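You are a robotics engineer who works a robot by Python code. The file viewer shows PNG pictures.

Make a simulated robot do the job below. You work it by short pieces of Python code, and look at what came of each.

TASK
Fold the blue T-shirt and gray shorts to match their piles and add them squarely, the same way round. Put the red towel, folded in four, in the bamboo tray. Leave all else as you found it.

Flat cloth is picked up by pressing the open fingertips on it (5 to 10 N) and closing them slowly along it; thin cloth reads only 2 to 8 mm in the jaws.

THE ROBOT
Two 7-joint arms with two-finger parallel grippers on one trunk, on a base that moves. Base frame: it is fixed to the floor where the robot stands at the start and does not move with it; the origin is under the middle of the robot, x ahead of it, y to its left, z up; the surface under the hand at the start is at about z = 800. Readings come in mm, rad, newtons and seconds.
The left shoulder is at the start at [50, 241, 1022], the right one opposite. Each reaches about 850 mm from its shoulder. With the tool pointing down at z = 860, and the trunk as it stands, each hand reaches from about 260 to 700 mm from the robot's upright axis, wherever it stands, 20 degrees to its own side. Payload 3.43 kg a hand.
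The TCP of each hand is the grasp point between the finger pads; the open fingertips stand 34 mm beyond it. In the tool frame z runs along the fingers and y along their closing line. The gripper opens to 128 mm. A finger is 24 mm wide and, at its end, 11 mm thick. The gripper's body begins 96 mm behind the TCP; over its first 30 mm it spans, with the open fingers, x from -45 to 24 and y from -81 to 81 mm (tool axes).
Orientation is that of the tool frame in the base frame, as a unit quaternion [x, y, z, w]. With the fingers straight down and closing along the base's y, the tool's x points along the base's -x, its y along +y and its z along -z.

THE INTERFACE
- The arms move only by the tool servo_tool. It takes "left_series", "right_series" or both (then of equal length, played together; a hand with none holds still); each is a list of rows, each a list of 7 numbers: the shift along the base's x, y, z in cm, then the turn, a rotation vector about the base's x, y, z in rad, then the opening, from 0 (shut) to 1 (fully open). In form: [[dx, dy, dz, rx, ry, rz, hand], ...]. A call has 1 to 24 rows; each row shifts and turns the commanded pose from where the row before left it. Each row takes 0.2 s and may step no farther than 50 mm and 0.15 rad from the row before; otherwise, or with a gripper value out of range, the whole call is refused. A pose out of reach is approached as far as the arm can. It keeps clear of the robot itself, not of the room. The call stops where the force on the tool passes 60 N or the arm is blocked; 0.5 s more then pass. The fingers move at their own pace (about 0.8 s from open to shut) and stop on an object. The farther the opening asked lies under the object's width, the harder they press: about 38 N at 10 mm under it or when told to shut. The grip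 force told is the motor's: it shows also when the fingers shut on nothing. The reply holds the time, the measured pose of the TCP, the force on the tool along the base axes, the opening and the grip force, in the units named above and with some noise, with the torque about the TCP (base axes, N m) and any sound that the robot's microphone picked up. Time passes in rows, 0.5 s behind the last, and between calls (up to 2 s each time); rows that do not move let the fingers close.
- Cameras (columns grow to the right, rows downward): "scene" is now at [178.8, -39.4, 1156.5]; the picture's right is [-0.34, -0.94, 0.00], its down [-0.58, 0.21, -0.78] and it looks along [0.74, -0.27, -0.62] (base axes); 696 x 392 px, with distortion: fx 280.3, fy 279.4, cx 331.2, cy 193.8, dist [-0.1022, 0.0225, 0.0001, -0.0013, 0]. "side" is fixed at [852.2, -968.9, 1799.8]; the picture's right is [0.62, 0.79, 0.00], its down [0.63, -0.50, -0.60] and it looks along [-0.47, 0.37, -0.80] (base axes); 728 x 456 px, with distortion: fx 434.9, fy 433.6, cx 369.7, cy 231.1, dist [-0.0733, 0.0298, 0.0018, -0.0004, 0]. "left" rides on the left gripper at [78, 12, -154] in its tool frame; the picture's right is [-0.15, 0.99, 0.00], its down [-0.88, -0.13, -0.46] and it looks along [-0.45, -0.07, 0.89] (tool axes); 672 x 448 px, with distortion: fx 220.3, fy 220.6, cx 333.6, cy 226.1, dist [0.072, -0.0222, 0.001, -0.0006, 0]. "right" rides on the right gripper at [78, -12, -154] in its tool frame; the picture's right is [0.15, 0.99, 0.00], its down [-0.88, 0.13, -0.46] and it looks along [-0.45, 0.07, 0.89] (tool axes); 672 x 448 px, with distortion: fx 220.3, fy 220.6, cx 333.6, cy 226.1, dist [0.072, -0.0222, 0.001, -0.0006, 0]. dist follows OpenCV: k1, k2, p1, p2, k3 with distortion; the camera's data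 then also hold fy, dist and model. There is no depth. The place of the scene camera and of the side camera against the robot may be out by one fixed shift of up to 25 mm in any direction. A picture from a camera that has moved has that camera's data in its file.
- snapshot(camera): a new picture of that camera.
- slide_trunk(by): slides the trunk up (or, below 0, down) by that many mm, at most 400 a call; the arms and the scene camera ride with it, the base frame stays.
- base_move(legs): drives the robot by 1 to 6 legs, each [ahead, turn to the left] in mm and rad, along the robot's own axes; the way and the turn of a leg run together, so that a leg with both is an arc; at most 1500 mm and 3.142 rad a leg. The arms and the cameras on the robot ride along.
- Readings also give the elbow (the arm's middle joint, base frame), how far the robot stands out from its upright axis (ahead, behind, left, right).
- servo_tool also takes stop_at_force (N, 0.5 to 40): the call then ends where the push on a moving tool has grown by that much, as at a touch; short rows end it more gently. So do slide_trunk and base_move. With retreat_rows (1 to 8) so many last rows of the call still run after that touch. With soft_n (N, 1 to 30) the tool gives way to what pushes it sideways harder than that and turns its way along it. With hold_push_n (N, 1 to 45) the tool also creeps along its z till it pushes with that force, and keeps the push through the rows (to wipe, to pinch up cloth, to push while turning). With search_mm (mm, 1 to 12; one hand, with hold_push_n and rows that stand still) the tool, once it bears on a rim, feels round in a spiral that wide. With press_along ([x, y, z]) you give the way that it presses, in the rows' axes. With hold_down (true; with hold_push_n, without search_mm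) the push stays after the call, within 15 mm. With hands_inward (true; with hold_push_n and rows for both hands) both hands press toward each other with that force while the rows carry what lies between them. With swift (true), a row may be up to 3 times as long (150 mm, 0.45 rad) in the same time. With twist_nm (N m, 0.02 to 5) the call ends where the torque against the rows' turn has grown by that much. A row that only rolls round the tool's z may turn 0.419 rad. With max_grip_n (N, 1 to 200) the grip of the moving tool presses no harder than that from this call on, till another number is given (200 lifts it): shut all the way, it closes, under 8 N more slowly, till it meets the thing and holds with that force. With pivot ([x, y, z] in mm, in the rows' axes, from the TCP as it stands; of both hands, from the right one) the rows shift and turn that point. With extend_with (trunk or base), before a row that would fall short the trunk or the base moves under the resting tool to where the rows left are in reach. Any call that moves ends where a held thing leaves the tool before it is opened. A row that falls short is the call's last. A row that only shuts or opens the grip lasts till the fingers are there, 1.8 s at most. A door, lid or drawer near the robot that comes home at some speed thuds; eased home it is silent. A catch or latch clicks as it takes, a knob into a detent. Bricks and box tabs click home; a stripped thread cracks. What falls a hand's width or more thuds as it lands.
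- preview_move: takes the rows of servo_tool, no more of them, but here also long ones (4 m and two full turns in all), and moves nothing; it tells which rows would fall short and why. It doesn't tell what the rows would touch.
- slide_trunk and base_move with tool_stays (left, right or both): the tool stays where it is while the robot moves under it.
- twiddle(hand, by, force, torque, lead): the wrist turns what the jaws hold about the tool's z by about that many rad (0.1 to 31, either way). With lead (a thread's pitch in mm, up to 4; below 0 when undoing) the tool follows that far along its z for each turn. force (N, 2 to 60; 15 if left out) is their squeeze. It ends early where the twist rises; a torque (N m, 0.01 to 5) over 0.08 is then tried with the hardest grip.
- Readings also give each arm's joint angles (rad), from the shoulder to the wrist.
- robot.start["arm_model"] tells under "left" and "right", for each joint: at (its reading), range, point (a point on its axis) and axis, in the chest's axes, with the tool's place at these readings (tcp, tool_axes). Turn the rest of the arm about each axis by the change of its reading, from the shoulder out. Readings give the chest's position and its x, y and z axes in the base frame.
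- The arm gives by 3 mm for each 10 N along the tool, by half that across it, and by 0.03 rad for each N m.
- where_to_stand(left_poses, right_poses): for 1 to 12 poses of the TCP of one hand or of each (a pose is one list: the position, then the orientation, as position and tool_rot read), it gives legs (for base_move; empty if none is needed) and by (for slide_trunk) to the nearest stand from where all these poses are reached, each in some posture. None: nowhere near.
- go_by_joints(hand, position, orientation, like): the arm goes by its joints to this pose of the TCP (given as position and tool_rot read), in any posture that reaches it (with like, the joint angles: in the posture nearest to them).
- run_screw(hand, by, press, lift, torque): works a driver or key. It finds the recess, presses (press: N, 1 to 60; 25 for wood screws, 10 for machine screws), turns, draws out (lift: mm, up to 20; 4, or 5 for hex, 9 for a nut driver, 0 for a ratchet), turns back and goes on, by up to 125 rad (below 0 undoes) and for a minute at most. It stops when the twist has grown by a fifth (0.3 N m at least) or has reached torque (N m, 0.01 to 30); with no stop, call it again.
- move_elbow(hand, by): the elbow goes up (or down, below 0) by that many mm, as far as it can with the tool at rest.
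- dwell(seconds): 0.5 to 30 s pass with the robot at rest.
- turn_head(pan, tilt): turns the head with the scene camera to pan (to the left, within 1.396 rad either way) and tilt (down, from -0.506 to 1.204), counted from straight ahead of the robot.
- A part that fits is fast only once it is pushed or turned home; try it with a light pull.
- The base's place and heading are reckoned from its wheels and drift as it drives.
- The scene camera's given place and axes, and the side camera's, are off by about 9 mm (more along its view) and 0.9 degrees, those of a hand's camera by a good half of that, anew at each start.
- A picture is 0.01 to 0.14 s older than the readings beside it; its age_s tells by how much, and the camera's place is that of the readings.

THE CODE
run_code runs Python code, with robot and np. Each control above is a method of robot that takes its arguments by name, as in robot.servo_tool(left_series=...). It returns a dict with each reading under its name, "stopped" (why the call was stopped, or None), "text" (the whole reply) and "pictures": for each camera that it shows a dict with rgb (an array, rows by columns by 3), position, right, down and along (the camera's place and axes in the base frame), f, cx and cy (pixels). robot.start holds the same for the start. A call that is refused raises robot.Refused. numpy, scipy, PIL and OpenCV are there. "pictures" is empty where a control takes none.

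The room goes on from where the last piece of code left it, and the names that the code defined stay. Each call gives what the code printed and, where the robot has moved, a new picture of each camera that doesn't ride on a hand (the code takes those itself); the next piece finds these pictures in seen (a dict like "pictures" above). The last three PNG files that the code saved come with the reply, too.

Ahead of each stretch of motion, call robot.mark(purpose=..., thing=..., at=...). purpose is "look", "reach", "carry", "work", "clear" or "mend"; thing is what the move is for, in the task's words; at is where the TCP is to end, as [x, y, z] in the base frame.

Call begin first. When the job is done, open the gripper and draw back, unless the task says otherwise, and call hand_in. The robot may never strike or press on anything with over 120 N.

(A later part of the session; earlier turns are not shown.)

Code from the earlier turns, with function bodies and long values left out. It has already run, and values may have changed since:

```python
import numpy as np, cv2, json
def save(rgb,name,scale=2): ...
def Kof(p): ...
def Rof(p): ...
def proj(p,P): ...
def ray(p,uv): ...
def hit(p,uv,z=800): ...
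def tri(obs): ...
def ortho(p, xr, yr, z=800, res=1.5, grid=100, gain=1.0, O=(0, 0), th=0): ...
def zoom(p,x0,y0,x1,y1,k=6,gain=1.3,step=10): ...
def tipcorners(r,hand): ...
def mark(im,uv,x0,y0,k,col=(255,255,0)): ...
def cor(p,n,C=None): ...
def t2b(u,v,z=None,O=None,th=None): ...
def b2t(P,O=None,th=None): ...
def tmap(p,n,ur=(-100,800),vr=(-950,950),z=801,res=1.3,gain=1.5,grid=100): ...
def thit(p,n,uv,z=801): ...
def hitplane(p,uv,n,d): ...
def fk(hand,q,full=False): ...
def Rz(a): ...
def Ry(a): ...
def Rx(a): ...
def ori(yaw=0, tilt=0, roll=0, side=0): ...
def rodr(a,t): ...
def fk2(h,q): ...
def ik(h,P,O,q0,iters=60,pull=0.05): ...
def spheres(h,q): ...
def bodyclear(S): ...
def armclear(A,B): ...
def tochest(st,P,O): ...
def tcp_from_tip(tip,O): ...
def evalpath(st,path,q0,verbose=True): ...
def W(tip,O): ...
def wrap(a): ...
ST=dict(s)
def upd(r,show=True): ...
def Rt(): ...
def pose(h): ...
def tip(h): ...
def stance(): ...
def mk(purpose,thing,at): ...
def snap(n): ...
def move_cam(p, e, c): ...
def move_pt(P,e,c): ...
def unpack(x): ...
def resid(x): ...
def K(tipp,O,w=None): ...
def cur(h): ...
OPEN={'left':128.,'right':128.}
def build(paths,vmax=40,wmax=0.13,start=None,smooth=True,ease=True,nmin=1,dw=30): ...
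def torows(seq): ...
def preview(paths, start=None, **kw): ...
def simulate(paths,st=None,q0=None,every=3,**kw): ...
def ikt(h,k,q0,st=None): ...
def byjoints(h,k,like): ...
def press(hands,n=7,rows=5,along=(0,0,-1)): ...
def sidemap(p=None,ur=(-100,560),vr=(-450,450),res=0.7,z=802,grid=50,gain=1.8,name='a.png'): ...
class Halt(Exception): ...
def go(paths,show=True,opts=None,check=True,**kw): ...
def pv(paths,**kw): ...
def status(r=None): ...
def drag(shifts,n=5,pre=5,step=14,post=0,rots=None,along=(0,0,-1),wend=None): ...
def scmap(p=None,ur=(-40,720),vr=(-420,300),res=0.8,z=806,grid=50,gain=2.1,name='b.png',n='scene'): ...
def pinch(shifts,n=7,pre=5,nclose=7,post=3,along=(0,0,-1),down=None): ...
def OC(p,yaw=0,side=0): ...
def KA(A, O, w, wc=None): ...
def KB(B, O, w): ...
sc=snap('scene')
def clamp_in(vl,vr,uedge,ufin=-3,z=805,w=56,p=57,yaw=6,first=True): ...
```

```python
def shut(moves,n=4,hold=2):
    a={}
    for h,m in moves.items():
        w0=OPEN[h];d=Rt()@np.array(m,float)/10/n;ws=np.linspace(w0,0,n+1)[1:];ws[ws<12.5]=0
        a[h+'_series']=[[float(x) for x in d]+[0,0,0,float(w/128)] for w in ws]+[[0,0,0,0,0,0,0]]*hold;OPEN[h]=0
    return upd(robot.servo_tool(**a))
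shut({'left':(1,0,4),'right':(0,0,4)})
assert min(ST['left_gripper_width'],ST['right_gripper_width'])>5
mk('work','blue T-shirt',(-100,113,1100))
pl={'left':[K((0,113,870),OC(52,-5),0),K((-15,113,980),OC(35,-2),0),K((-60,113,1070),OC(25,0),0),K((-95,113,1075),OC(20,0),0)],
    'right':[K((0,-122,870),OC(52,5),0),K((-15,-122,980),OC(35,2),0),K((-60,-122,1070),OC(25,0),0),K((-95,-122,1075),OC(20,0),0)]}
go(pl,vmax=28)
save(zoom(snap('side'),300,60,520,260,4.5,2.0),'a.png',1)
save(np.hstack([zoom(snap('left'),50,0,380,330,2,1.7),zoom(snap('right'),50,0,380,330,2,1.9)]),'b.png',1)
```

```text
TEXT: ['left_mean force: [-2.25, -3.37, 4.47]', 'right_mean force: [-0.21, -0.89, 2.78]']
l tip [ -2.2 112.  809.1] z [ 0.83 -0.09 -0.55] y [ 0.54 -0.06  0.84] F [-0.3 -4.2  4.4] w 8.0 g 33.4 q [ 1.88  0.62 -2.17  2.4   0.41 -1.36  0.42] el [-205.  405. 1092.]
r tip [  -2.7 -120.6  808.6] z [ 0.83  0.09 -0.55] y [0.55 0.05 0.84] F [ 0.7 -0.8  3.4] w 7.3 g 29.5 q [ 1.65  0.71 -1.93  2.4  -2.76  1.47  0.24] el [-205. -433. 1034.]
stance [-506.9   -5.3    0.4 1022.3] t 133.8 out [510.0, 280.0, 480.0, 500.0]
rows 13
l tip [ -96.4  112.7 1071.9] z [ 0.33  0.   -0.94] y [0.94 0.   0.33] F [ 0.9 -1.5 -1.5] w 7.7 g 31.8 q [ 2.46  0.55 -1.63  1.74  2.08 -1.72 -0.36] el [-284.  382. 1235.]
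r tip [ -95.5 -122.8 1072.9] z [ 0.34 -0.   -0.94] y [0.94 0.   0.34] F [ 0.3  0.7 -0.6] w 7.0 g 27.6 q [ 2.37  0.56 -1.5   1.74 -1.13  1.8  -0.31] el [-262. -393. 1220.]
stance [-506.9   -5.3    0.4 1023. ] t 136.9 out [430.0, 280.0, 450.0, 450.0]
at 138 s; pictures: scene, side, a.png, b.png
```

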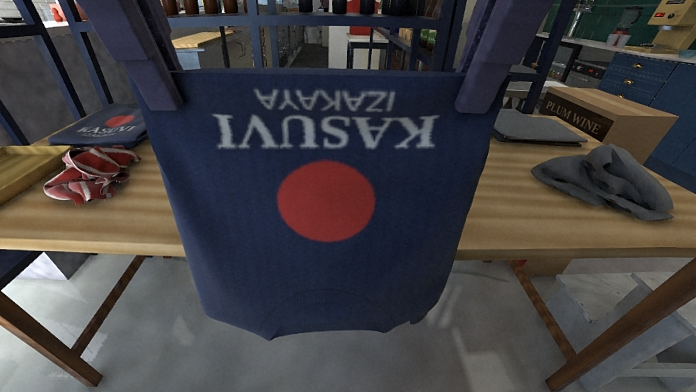

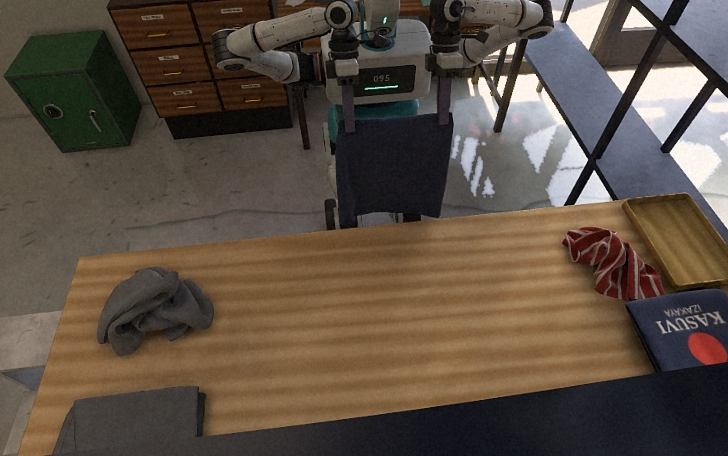

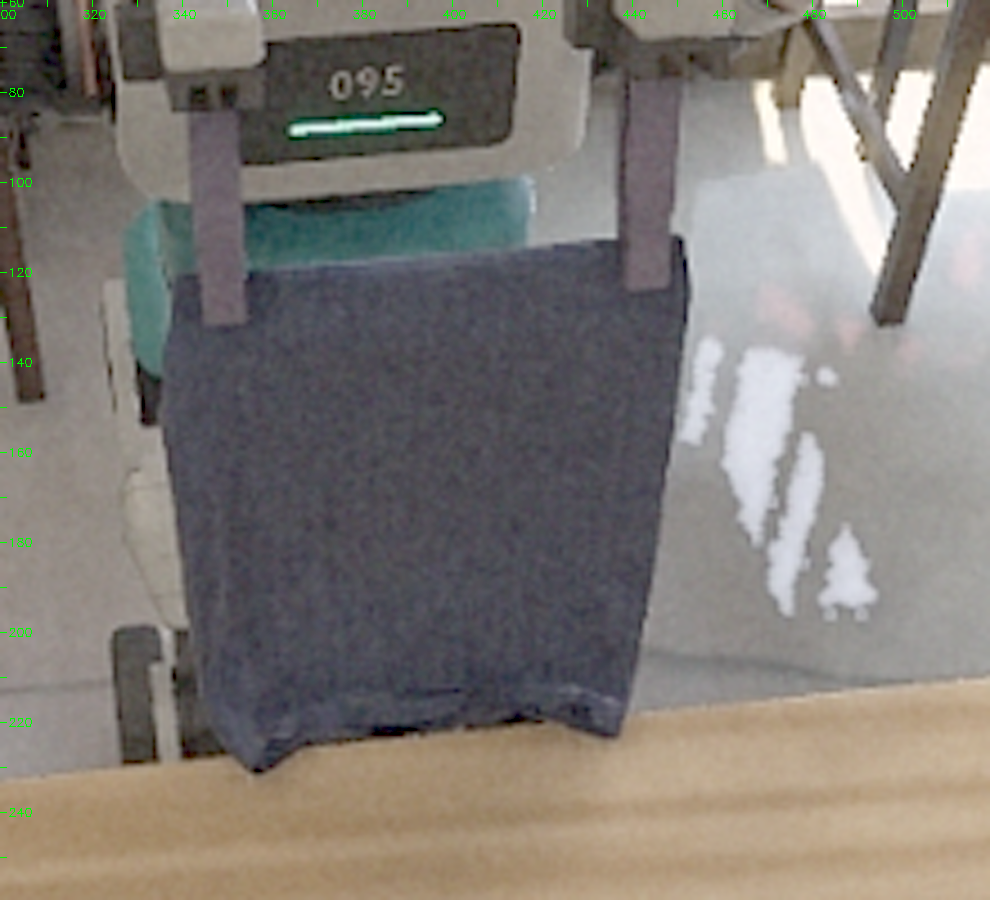

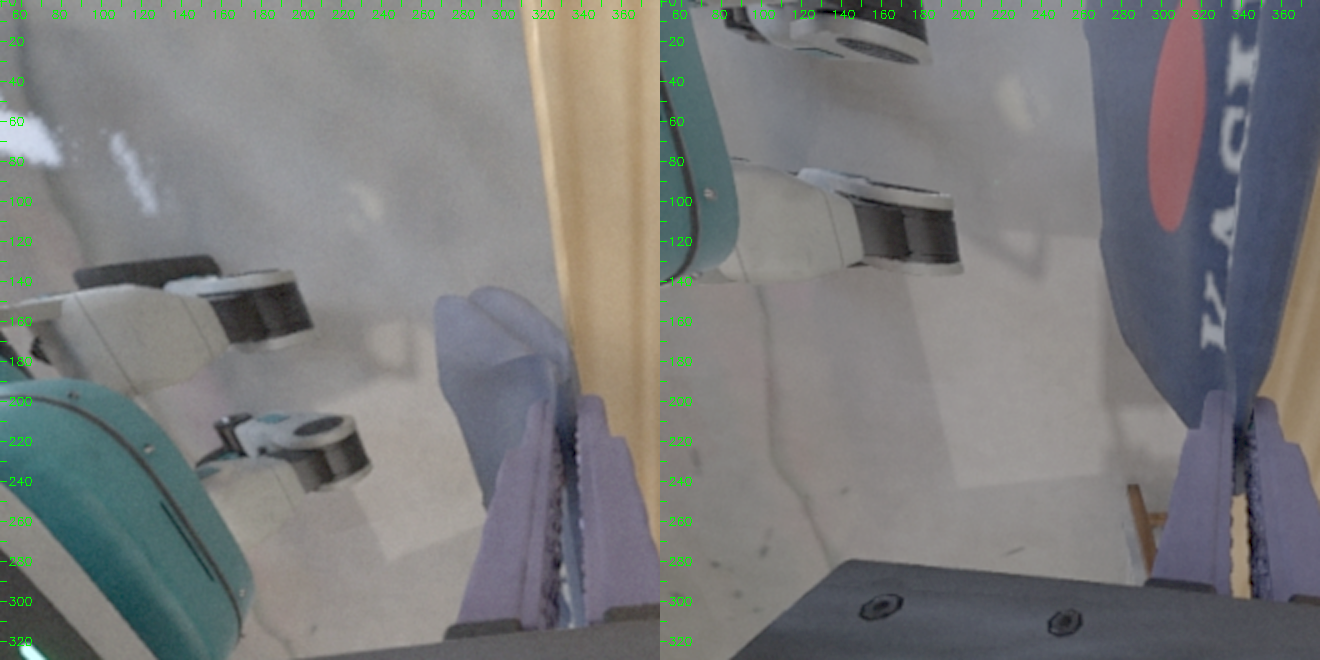

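```python
mk('work','blue T-shirt',(430,113,860))
go({'left':[K((-90,113,1030),OC(20,0),0)],'right':[K((-90,-122,1030),OC(20,0),0)]},vmax=25,show=False)
upd(robot.base_move(legs=[[312,0]]))
pl={'left':[K((320,113,935),OC(6,0),0),K((405,113,852),OC(-3,0),0),K((425,113,828),OC(-3,0),0)],
    'right':[K((320,-122,935),OC(6,0),0),K((405,-122,852),OC(-3,0),0),K((425,-122,828),OC(-3,0),0)]}
go(pl,vmax=24)
sc=snap('scene')
save(np.hstack([scmap(sc,ur=(-40,520),vr=(-230,230),res=0.7,z=812,name=None),sidemap(ur=(-40,520),vr=(-230,230),res=0.7,z=808,name=None)]),'a.png',1)
```

```text
l tip [ 219.4  115.5 1030.4] z [ 0.34  0.   -0.94] y [0.94 0.   0.34] F [ 0.3 -1.6 -1.1] w 7.7 g 31.7 q [ 2.41  0.59 -1.67  1.85  2.02 -1.63 -0.32] el [  31.  393. 1223.]
r tip [ 219.8 -118.8 1029.4] z [ 0.34  0.01 -0.94] y [0.94 0.   0.34] F [-0.   1.3 -0.4] w 7.0 g 27.9 q [ 2.3   0.6  -1.53  1.86 -1.19  1.72 -0.26] el [  59. -401. 1203.]
stance [-197.7   -5.8    0.6 1023.7] t 141.7 out [430.0, 280.0, 460.0, 460.0]
rows 14
l tip [425.4 112.4 828.2] z [-0.05  0.   -1.  ] y [ 1.    0.   -0.05] F [-2.2 -0.3  1.7] w 7.3 g 30.8 q [ 1.75 -0.01 -1.83  0.43  1.9  -1.68 -1.15] el [ 159.  216. 1074.]
r tip [ 425.2 -122.4  828. ] z [-0.05  0.   -1.  ] y [ 1.    0.   -0.05] F [-1.8  1.3  1.8] w 7.0 g 27.7 q [ 1.74  0.06 -1.73  0.53 -1.33  1.69 -1.09] el [ 164. -242. 1073.]
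stance [-197.1   -5.8    0.6 1023.2] t 145.1 out [700.0, 280.0, 290.0, 310.0]
at 145 s; pictures: scene, side, a.png
```

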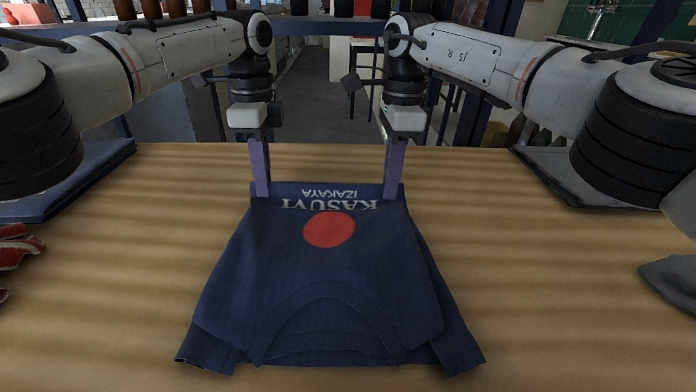

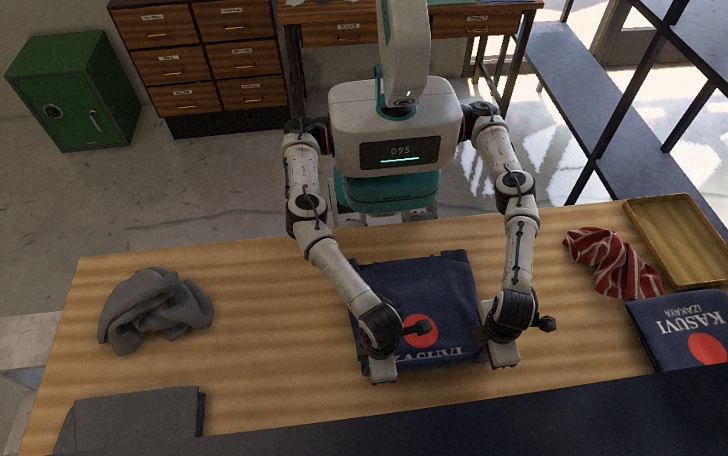

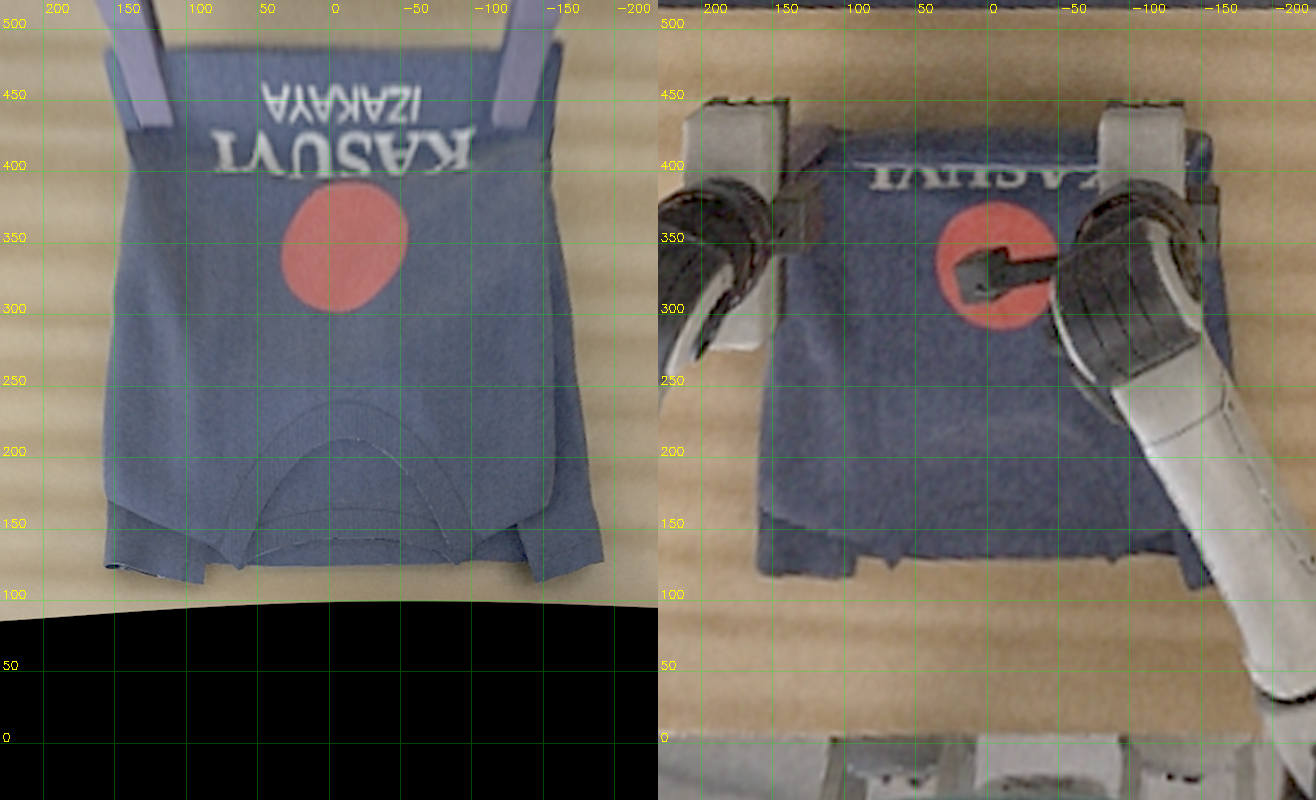

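```python
mk('clear','blue T-shirt',(470,113,900))
go({'left':[K((430,113,822),OC(-1,0),0),K((438,113,820),OC(1,0),22),K((490,113,818),OC(15,0),26),K((492,113,865),OC(18,0),30)],
    'right':[K((430,-122,822),OC(-1,0),0),K((438,-122,820),OC(1,0),22),K((490,-122,818),OC(15,0),26),K((492,-122,865),OC(18,0),30)]},vmax=17,dw=22)
sc=snap('scene')
save(np.hstack([scmap(sc,ur=(60,540),vr=(-230,230),res=0.65,z=812,name=None),sidemap(ur=(60,540),vr=(-230,230),res=0.65,z=808,name=None)]),'a.png',1)
save(zoom(sc,160,170,500,392,4,2.0),'b.png',1)
```

```text
rows 8
l tip [492.3 113.9 865.1] z [ 0.31  0.   -0.95] y [ 0.95 -0.    0.31] F [-0.4 -2.1 -1.7] w 28.7 g 0.1 q [ 1.88  0.14 -1.92  0.79  1.81 -1.32 -0.96] el [ 150.  265. 1111.]
r tip [ 492.7 -121.7  865.2] z [ 0.31 -0.   -0.95] y [0.95 0.   0.31] F [-0.2 -0.5 -0.7] w 30.1 g 0.0 q [ 1.82  0.19 -1.76  0.83 -1.48  1.39 -0.92] el [ 158. -284. 1097.]
stance [-197.1   -5.8    0.6 1023.9] t 147.3 out [710.0, 280.0, 340.0, 350.0]
at 147 s; pictures: scene, side, a.png, b.png
```

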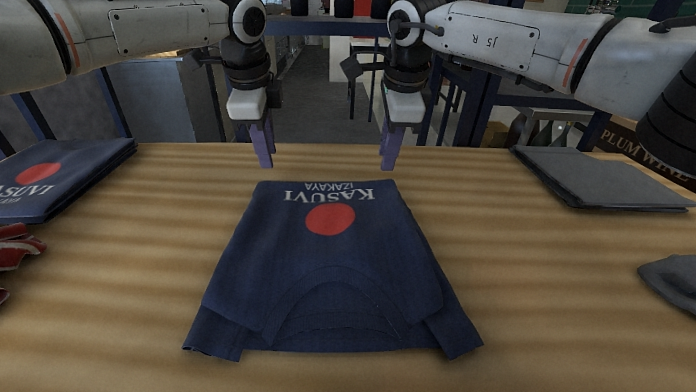

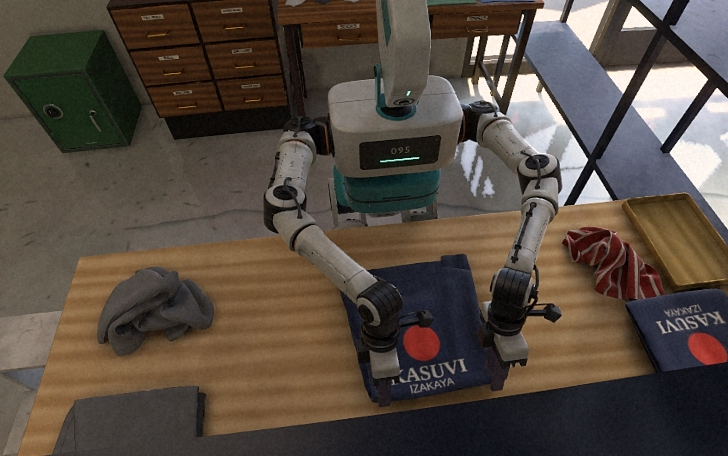

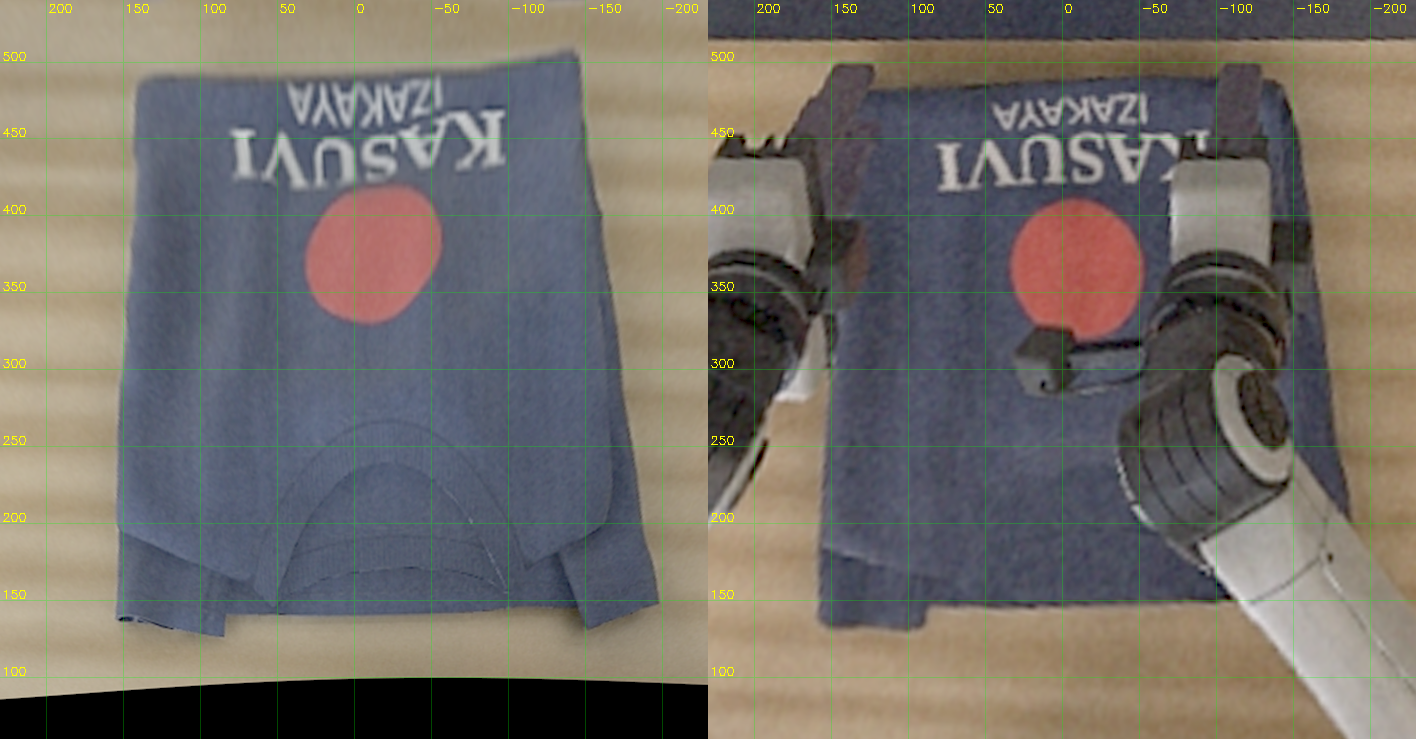

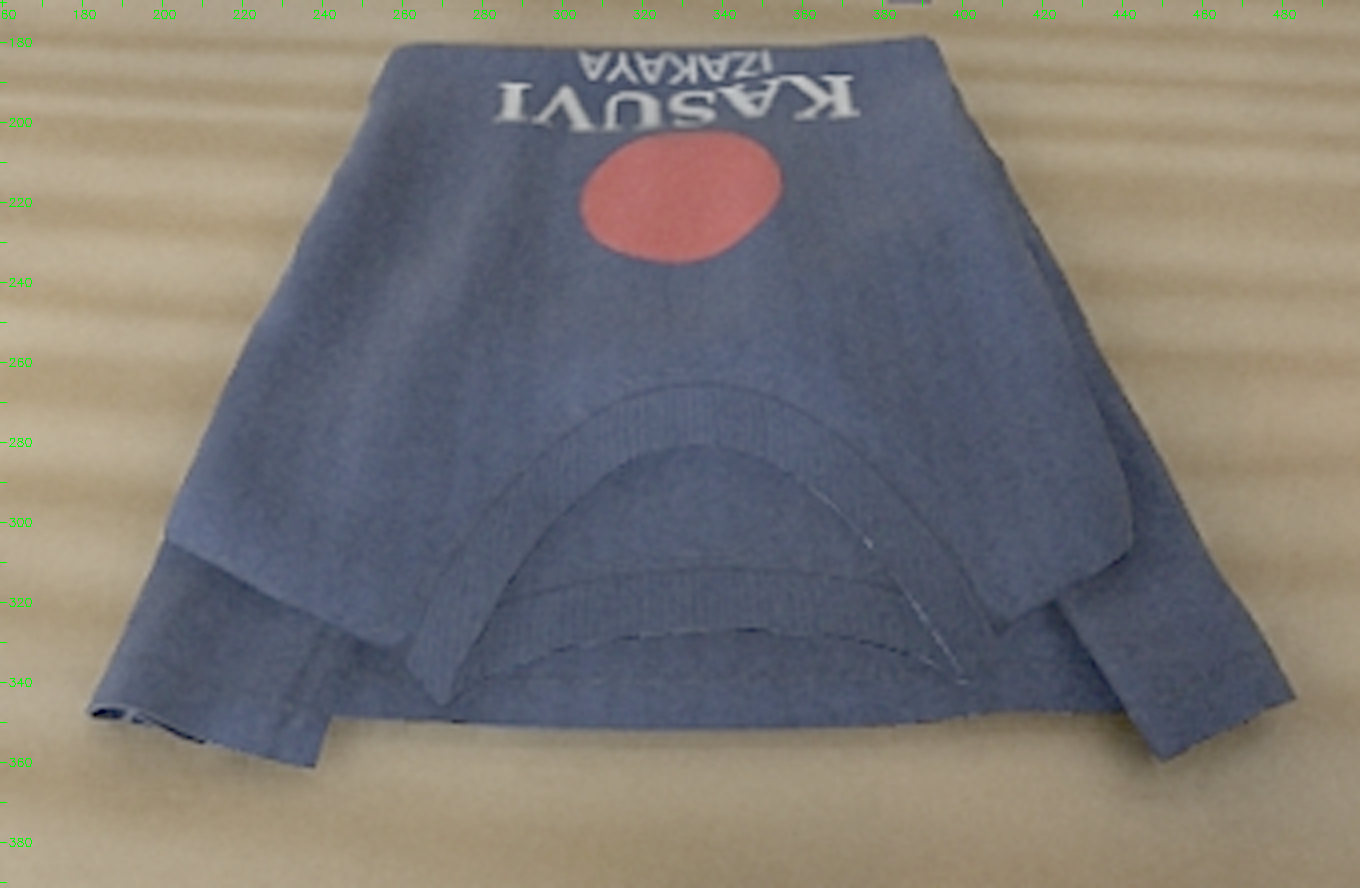

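```python
import inspect
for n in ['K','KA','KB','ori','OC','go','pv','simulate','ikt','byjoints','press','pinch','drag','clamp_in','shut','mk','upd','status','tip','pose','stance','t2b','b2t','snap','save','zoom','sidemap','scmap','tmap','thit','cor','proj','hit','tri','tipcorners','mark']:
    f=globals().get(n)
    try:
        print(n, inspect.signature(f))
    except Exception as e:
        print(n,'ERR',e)
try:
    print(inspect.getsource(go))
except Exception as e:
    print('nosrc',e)
status()
```

```text
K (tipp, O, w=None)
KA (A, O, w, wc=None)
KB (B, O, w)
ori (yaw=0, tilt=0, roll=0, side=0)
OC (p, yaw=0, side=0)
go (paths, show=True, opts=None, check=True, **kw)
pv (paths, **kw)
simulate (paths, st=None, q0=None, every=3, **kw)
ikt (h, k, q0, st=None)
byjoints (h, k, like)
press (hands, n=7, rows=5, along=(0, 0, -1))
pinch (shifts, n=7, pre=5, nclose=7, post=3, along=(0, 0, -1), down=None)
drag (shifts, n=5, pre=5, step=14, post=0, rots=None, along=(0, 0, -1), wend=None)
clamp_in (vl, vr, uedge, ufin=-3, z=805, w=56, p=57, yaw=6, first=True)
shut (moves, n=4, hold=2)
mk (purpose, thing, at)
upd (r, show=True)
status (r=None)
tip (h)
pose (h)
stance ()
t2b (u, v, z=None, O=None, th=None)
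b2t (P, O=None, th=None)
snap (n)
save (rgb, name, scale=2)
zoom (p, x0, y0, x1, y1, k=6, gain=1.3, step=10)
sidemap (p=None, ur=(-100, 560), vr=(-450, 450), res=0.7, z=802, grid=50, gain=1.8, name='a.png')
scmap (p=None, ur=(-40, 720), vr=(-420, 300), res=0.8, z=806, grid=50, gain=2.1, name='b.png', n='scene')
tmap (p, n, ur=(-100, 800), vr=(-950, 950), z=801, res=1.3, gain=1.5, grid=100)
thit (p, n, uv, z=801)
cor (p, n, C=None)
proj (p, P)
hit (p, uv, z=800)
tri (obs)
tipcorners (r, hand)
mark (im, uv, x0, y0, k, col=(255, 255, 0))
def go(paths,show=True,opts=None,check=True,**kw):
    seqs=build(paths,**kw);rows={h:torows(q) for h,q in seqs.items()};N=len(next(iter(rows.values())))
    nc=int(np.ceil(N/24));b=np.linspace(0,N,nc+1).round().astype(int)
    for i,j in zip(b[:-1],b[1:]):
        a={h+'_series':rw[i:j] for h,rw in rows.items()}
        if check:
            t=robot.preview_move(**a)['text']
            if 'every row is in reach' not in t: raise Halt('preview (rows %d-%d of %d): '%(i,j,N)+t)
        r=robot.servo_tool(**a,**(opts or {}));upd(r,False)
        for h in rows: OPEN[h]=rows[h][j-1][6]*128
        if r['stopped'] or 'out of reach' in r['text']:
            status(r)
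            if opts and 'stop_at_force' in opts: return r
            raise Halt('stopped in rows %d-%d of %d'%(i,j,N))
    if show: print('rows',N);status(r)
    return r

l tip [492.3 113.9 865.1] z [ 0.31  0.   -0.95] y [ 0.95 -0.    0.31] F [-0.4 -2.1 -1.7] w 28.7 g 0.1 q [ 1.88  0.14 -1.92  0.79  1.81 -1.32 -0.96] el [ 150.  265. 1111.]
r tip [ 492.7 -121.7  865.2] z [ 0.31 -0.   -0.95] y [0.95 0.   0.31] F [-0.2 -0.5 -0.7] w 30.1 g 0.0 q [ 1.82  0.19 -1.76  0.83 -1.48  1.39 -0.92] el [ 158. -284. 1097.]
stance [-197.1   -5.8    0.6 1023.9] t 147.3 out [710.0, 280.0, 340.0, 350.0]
at 147 s; pictures: none, as the robot has not moved
```

```python
ps=snap('side');pc=snap('scene')
tmap(pc,'scene',ur=(-50,750),vr=(-400,400),z=806,res=0.8,gain=1.8,grid=50)
```

```text
at 147 s; pictures: none, as the robot has not moved
```

```python
im1=scmap(pc,ur=(0,750),vr=(-400,400),res=0.9,z=806,name='a.png')
im2=sidemap(ps,ur=(0,750),vr=(-400,850),res=1.1,z=806,name='b.png')
pl=snap('left');pr=snap('right')
save(np.hstack([pl['rgb'],pr['rgb']]),'c.png',1)
```

```text
at 147 s; pictures: a.png, b.png, c.png
```

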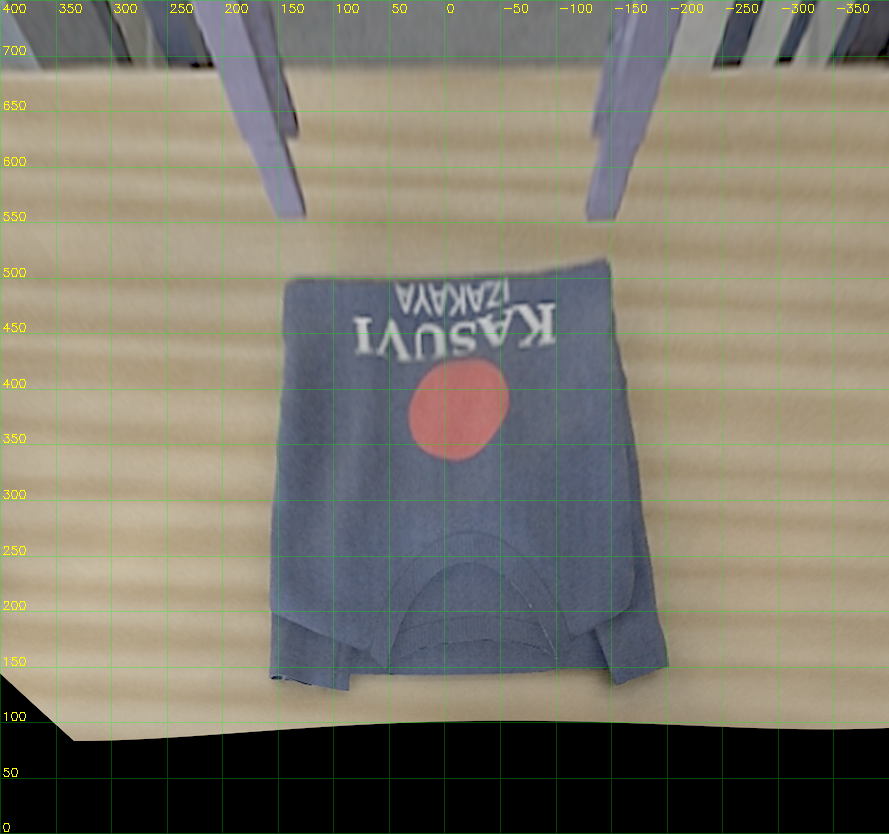

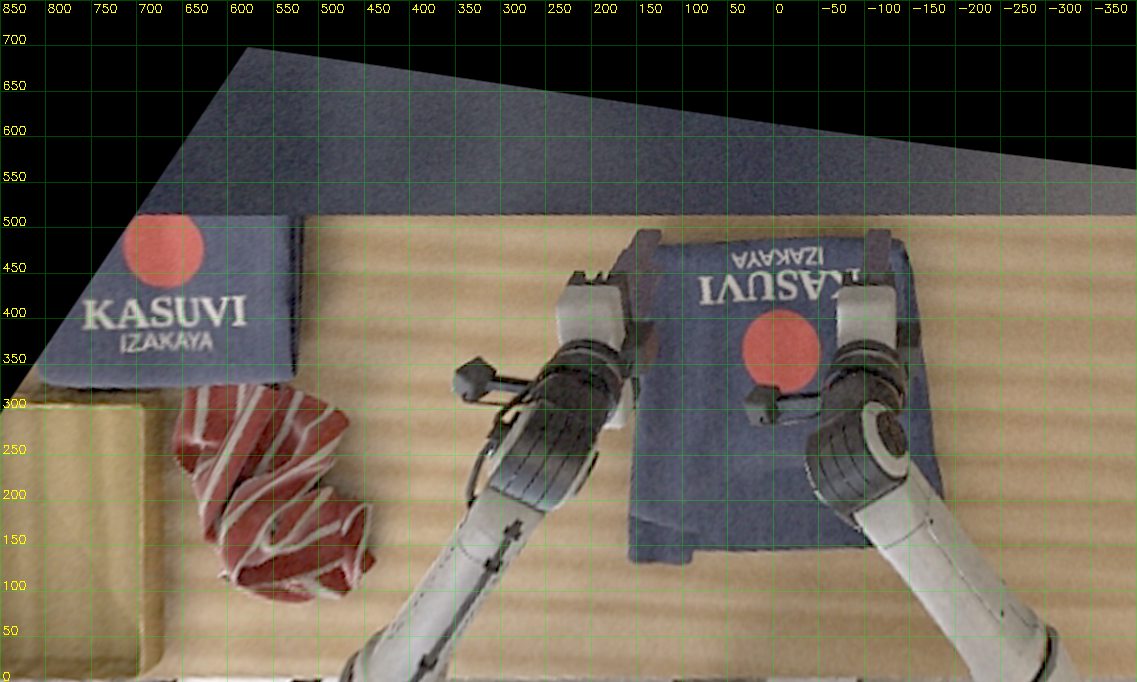

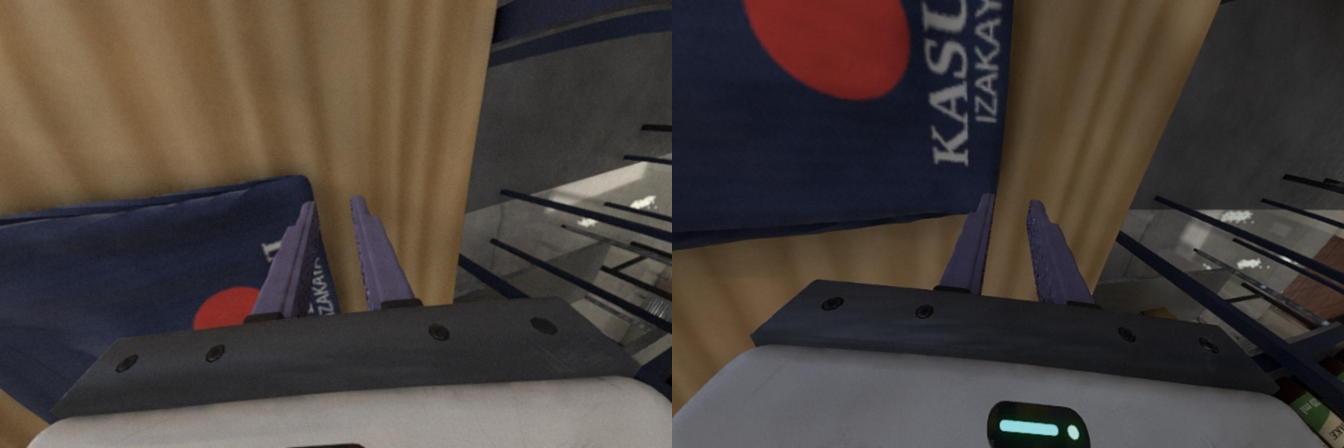

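```python
def KF(F,O,w):
    # key from outer tip edge of the +y finger
    return K(np.array(F,float)-O[:,1]*(w/2+11),O,w)
print(OC(0,0,10).round(2))
for h in('left','right'): print([ (round(j['range'][0],2),round(j['range'][1],2)) for j in robot.start['arm_model'][h]['joints']] if 'joints' in robot.start['arm_model'][h] else robot.start['arm_model'][h].keys())
P={'left':[K((330,108,880),OC(8),10),KF((138,99,836),OC(-6),0)],'right':[K((330,-145,880),OC(8),10),KF((142,-163,836),OC(-6),0)]}
simulate(P,every=3);pv(P)
```

```text
[[-0.    1.    0.  ]
 [ 0.98  0.    0.17]
 [ 0.17  0.   -0.98]]
dict_keys(['at', 'range', 'point', 'axis', 'slides', 'tcp', 'tool_axes'])
dict_keys(['at', 'range', 'point', 'axis', 'slides', 'tcp', 'tool_axes'])
0 l e=0/0.00 q=[ 1.9  0.1 -1.9  0.8  1.8 -1.3 -1. ] el=[ 149.  262. 1105.] body=108 | r e=0/0.00 q=[ 1.8  0.2 -1.7  0.8 -1.5  1.4 -0.9] el=[ 156. -280. 1095.] body=114 arms=86
3 l e=0/0.00 q=[ 1.9  0.3 -1.8  1.2  1.7 -1.5 -0.7] el=[ 132.  323. 1123.] body=131 | r e=0/0.00 q=[ 1.9  0.4 -1.7  1.3 -1.4  1.5 -0.7] el=[ 134. -349. 1115.] body=141 arms=98
6 l e=0/0.00 q=[ 2.   0.5 -1.7  1.6  1.8 -1.6 -0.5] el=[ 113.  365. 1130.] body=148 | r e=0/0.00 q=[ 2.   0.6 -1.7  1.7 -1.3  1.6 -0.5] el=[ 105. -402. 1124.] body=162 arms=107
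9 l e=0/0.00 q=[ 2.   0.6 -1.7  1.9  1.9 -1.6 -0.2] el=[ 102.  389. 1124.] body=158 | r e=0/0.00 q=[ 2.   0.7 -1.7  2.  -1.2  1.6 -0.3] el=[  81. -438. 1119.] body=164 arms=113
11 l e=0/0.00 q=[ 1.9  0.6 -1.7  2.1  2.  -1.5 -0.1] el=[ 101.  395. 1116.] body=116 | r e=0/0.00 q=[ 2.   0.8 -1.7  2.1 -1.2  1.6 -0.2] el=[  72. -451. 1112.] body=124 arms=114
11 every row is in reach
at 147 s; pictures: scene, side
```

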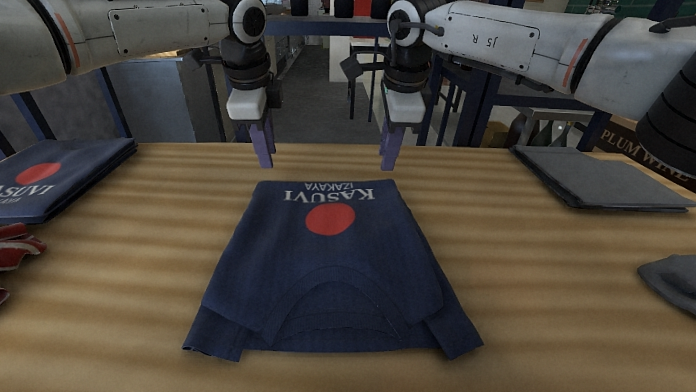

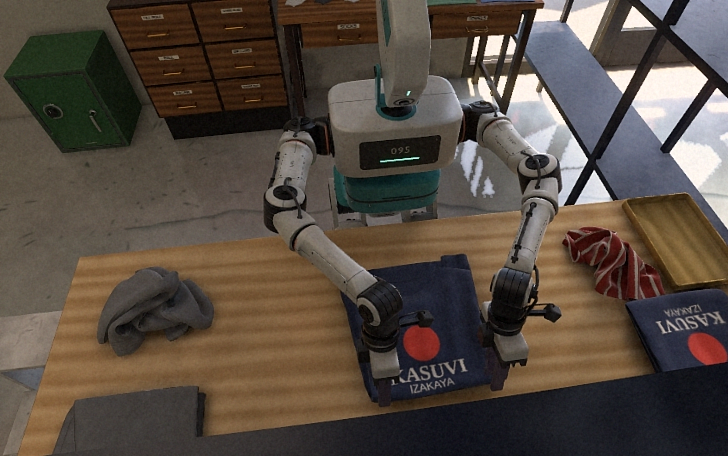

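```python
print(robot.start['arm_model']['left']['range'],robot.start['arm_model']['right']['range'])
mk('reach','blue T-shirt',(138,99,836))
go(P)
pl=snap('left');pr=snap('right')
a=tmap(pl,'left',ur=(60,260),vr=(20,200),z=803,res=0.3,gain=2.6,grid=20)
b=tmap(pr,'right',ur=(60,260),vr=(-230,-50),z=803,res=0.3,gain=2.6,grid=20)
save(np.hstack([a,b]),'a.png',1)
save(np.hstack([pl['rgb'],pr['rgb']]),'c.png',1)
```

```text
[[-1.15192, 2.96706], [-0.40143, 2.56563], [-2.56563, 2.56563], [0.03491, 2.51327], [-2.86234, 2.86234], [-2.00713, 2.00713], [-3.00197, 3.00197]] [[-1.15192, 2.96706], [-0.40143, 2.56563], [-2.56563, 2.56563], [0.03491, 2.51327], [-2.86234, 2.86234], [-2.00713, 2.00713], [-3.00197, 3.00197]]
rows 11
l tip [127.   99.3 836.6] z [-0.1 -0.  -1. ] y [ 1.   0.  -0.1] F [-0.9  0.7  0.1] w 0.0 g 29.9 q [ 2.1   0.57 -1.86  2.09  2.07 -1.38 -0.18] el [  88.  389. 1157.]
r tip [ 130.6 -162.6  836.8] z [-0.1   0.   -0.99] y [ 0.99 -0.   -0.1 ] F [-0.7  1.2  0. ] w 0.0 g 28.9 q [ 1.99  0.8  -1.74  2.16 -1.16  1.54 -0.23] el [  73. -452. 1115.]
stance [-197.1   -5.8    0.6 1024.1] t 150.0 out [410.0, 280.0, 460.0, 510.0]
at 150 s; pictures: scene, side, a.png, c.png
```

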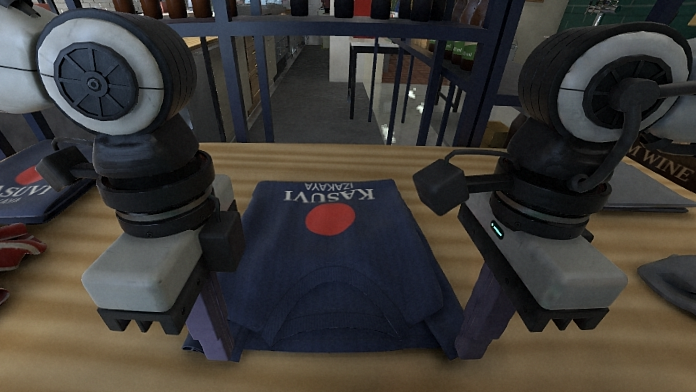

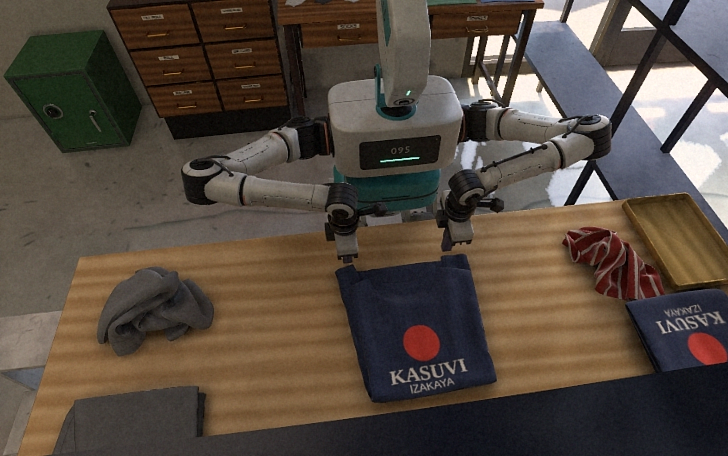

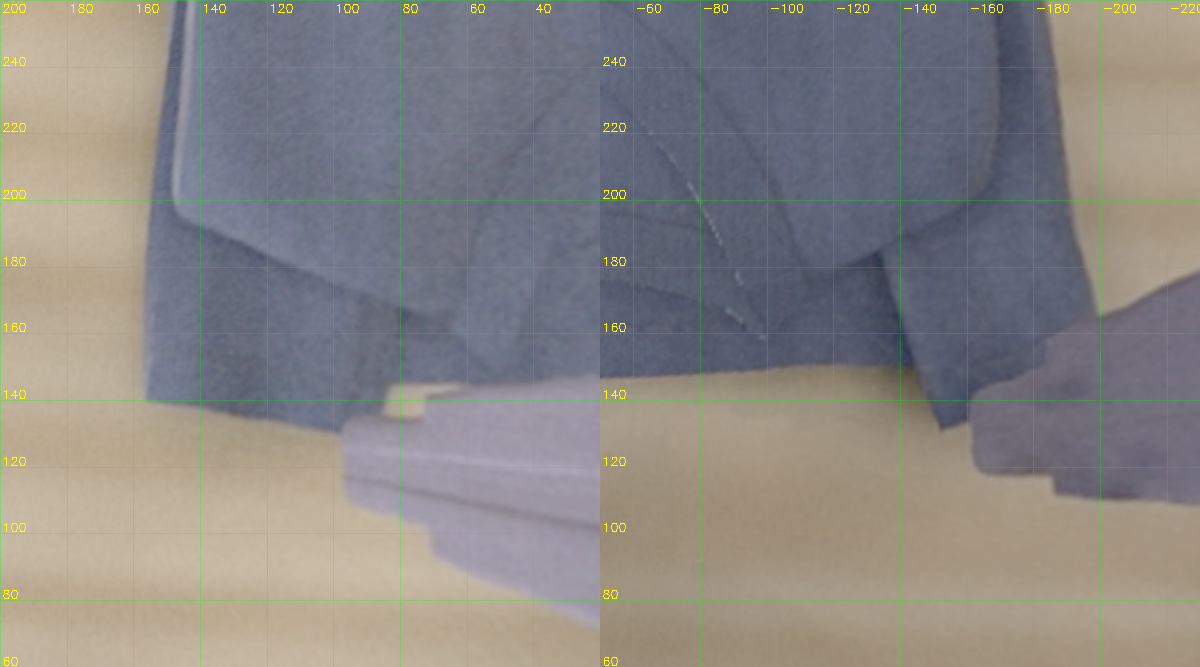

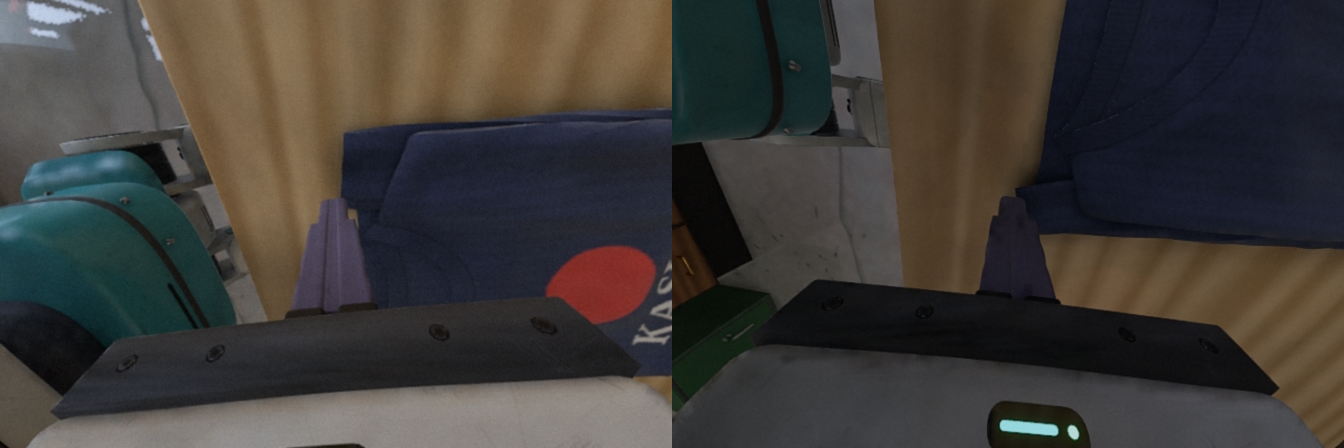

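```python
mk('work','blue T-shirt',(140,47,802))
go({'left':[KF((139,99,804),OC(-6),0)]},vmax=20,show=False)
drag({'left':(6,-52)},n=5,pre=4,step=10)
pl=snap('left');pr=snap('right')
a=tmap(pl,'left',ur=(60,360),vr=(-60,200),z=804,res=0.43,gain=2.6,grid=20)
b=tmap(pr,'right',ur=(60,360),vr=(-200,60),z=804,res=0.43,gain=2.6,grid=20)
save(np.hstack([a,b]),'a.png',1)
```

```text
l tip [134.6  47.6 803.9] z [-0.11  0.01 -0.99] y [ 0.99  0.   -0.11] F [-0.6  2.   6. ] w 0.0 g 29.3 q [ 2.01  0.37 -1.87  1.98  2.02 -1.32 -0.11] el [ 121.  334. 1146.]
r tip [ 130.5 -162.8  836.9] z [-0.1   0.   -0.99] y [ 0.99  0.   -0.1 ] F [-1.2  1.5 -0.3] w 0.0 g 29.6 q [ 1.99  0.79 -1.74  2.16 -1.16  1.54 -0.23] el [  74. -451. 1115.]
stance [-197.1   -5.8    0.6 1024.2] t 153.4 out [410.0, 280.0, 400.0, 510.0]
at 153 s; pictures: scene, side, a.png
```

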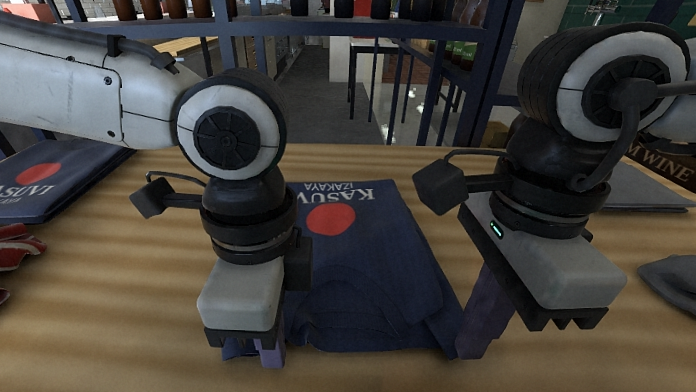

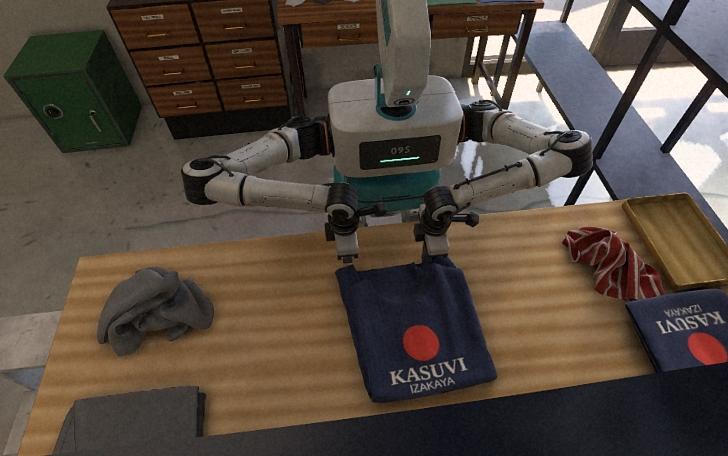

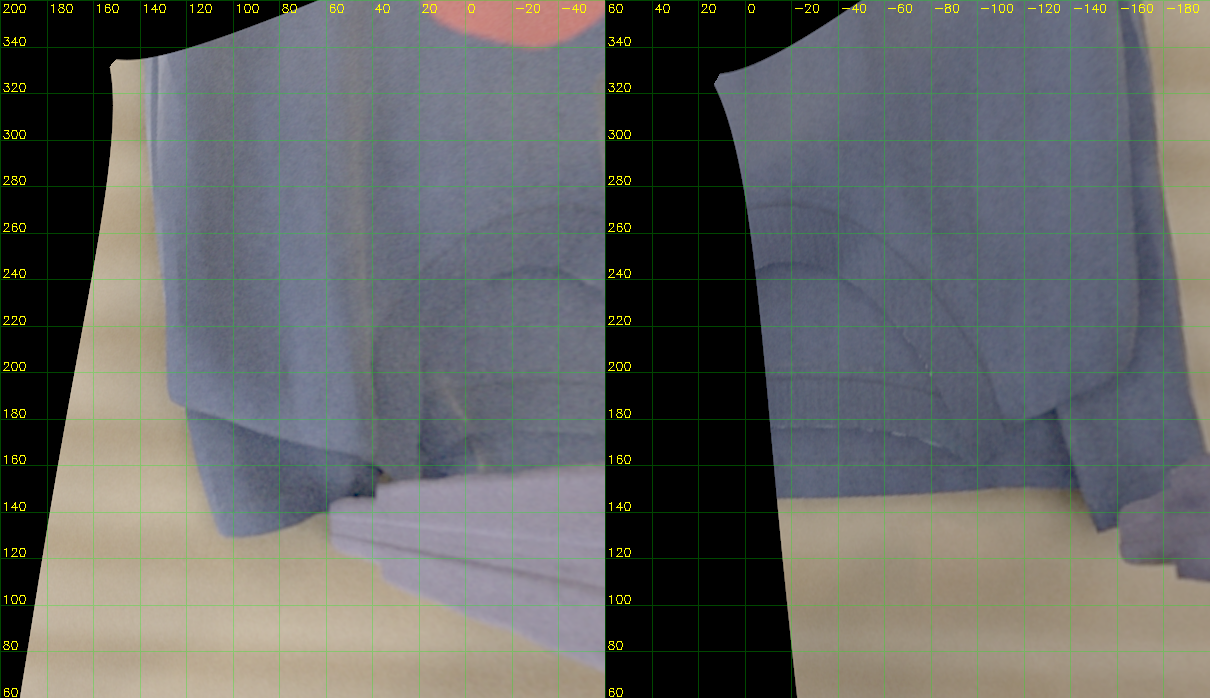

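```python
pc=seen['scene']
def crop(p,x0,y0,x1,y1,k=4,gain=2.2):
    from PIL import Image
    im=np.clip(p['rgb'][y0:y1,x0:x1].astype(float)*gain,0,255).astype(np.uint8)
    return np.array(Image.fromarray(im).resize(((x1-x0)*k,(y1-y0)*k),Image.BICUBIC))
save(crop(pc,200,230,480,385,4,2.6),'a.png',1)
save(np.hstack([crop(pl,260,80,560,310,2,2.8),crop(pr,260,0,560,230,2,2.8)]),'b.png',1)
save(crop(seen['side'],325,240,515,410,5,2.6),'c.png',1)
```

```text
at 153 s; pictures: a.png, b.png, c.png
```

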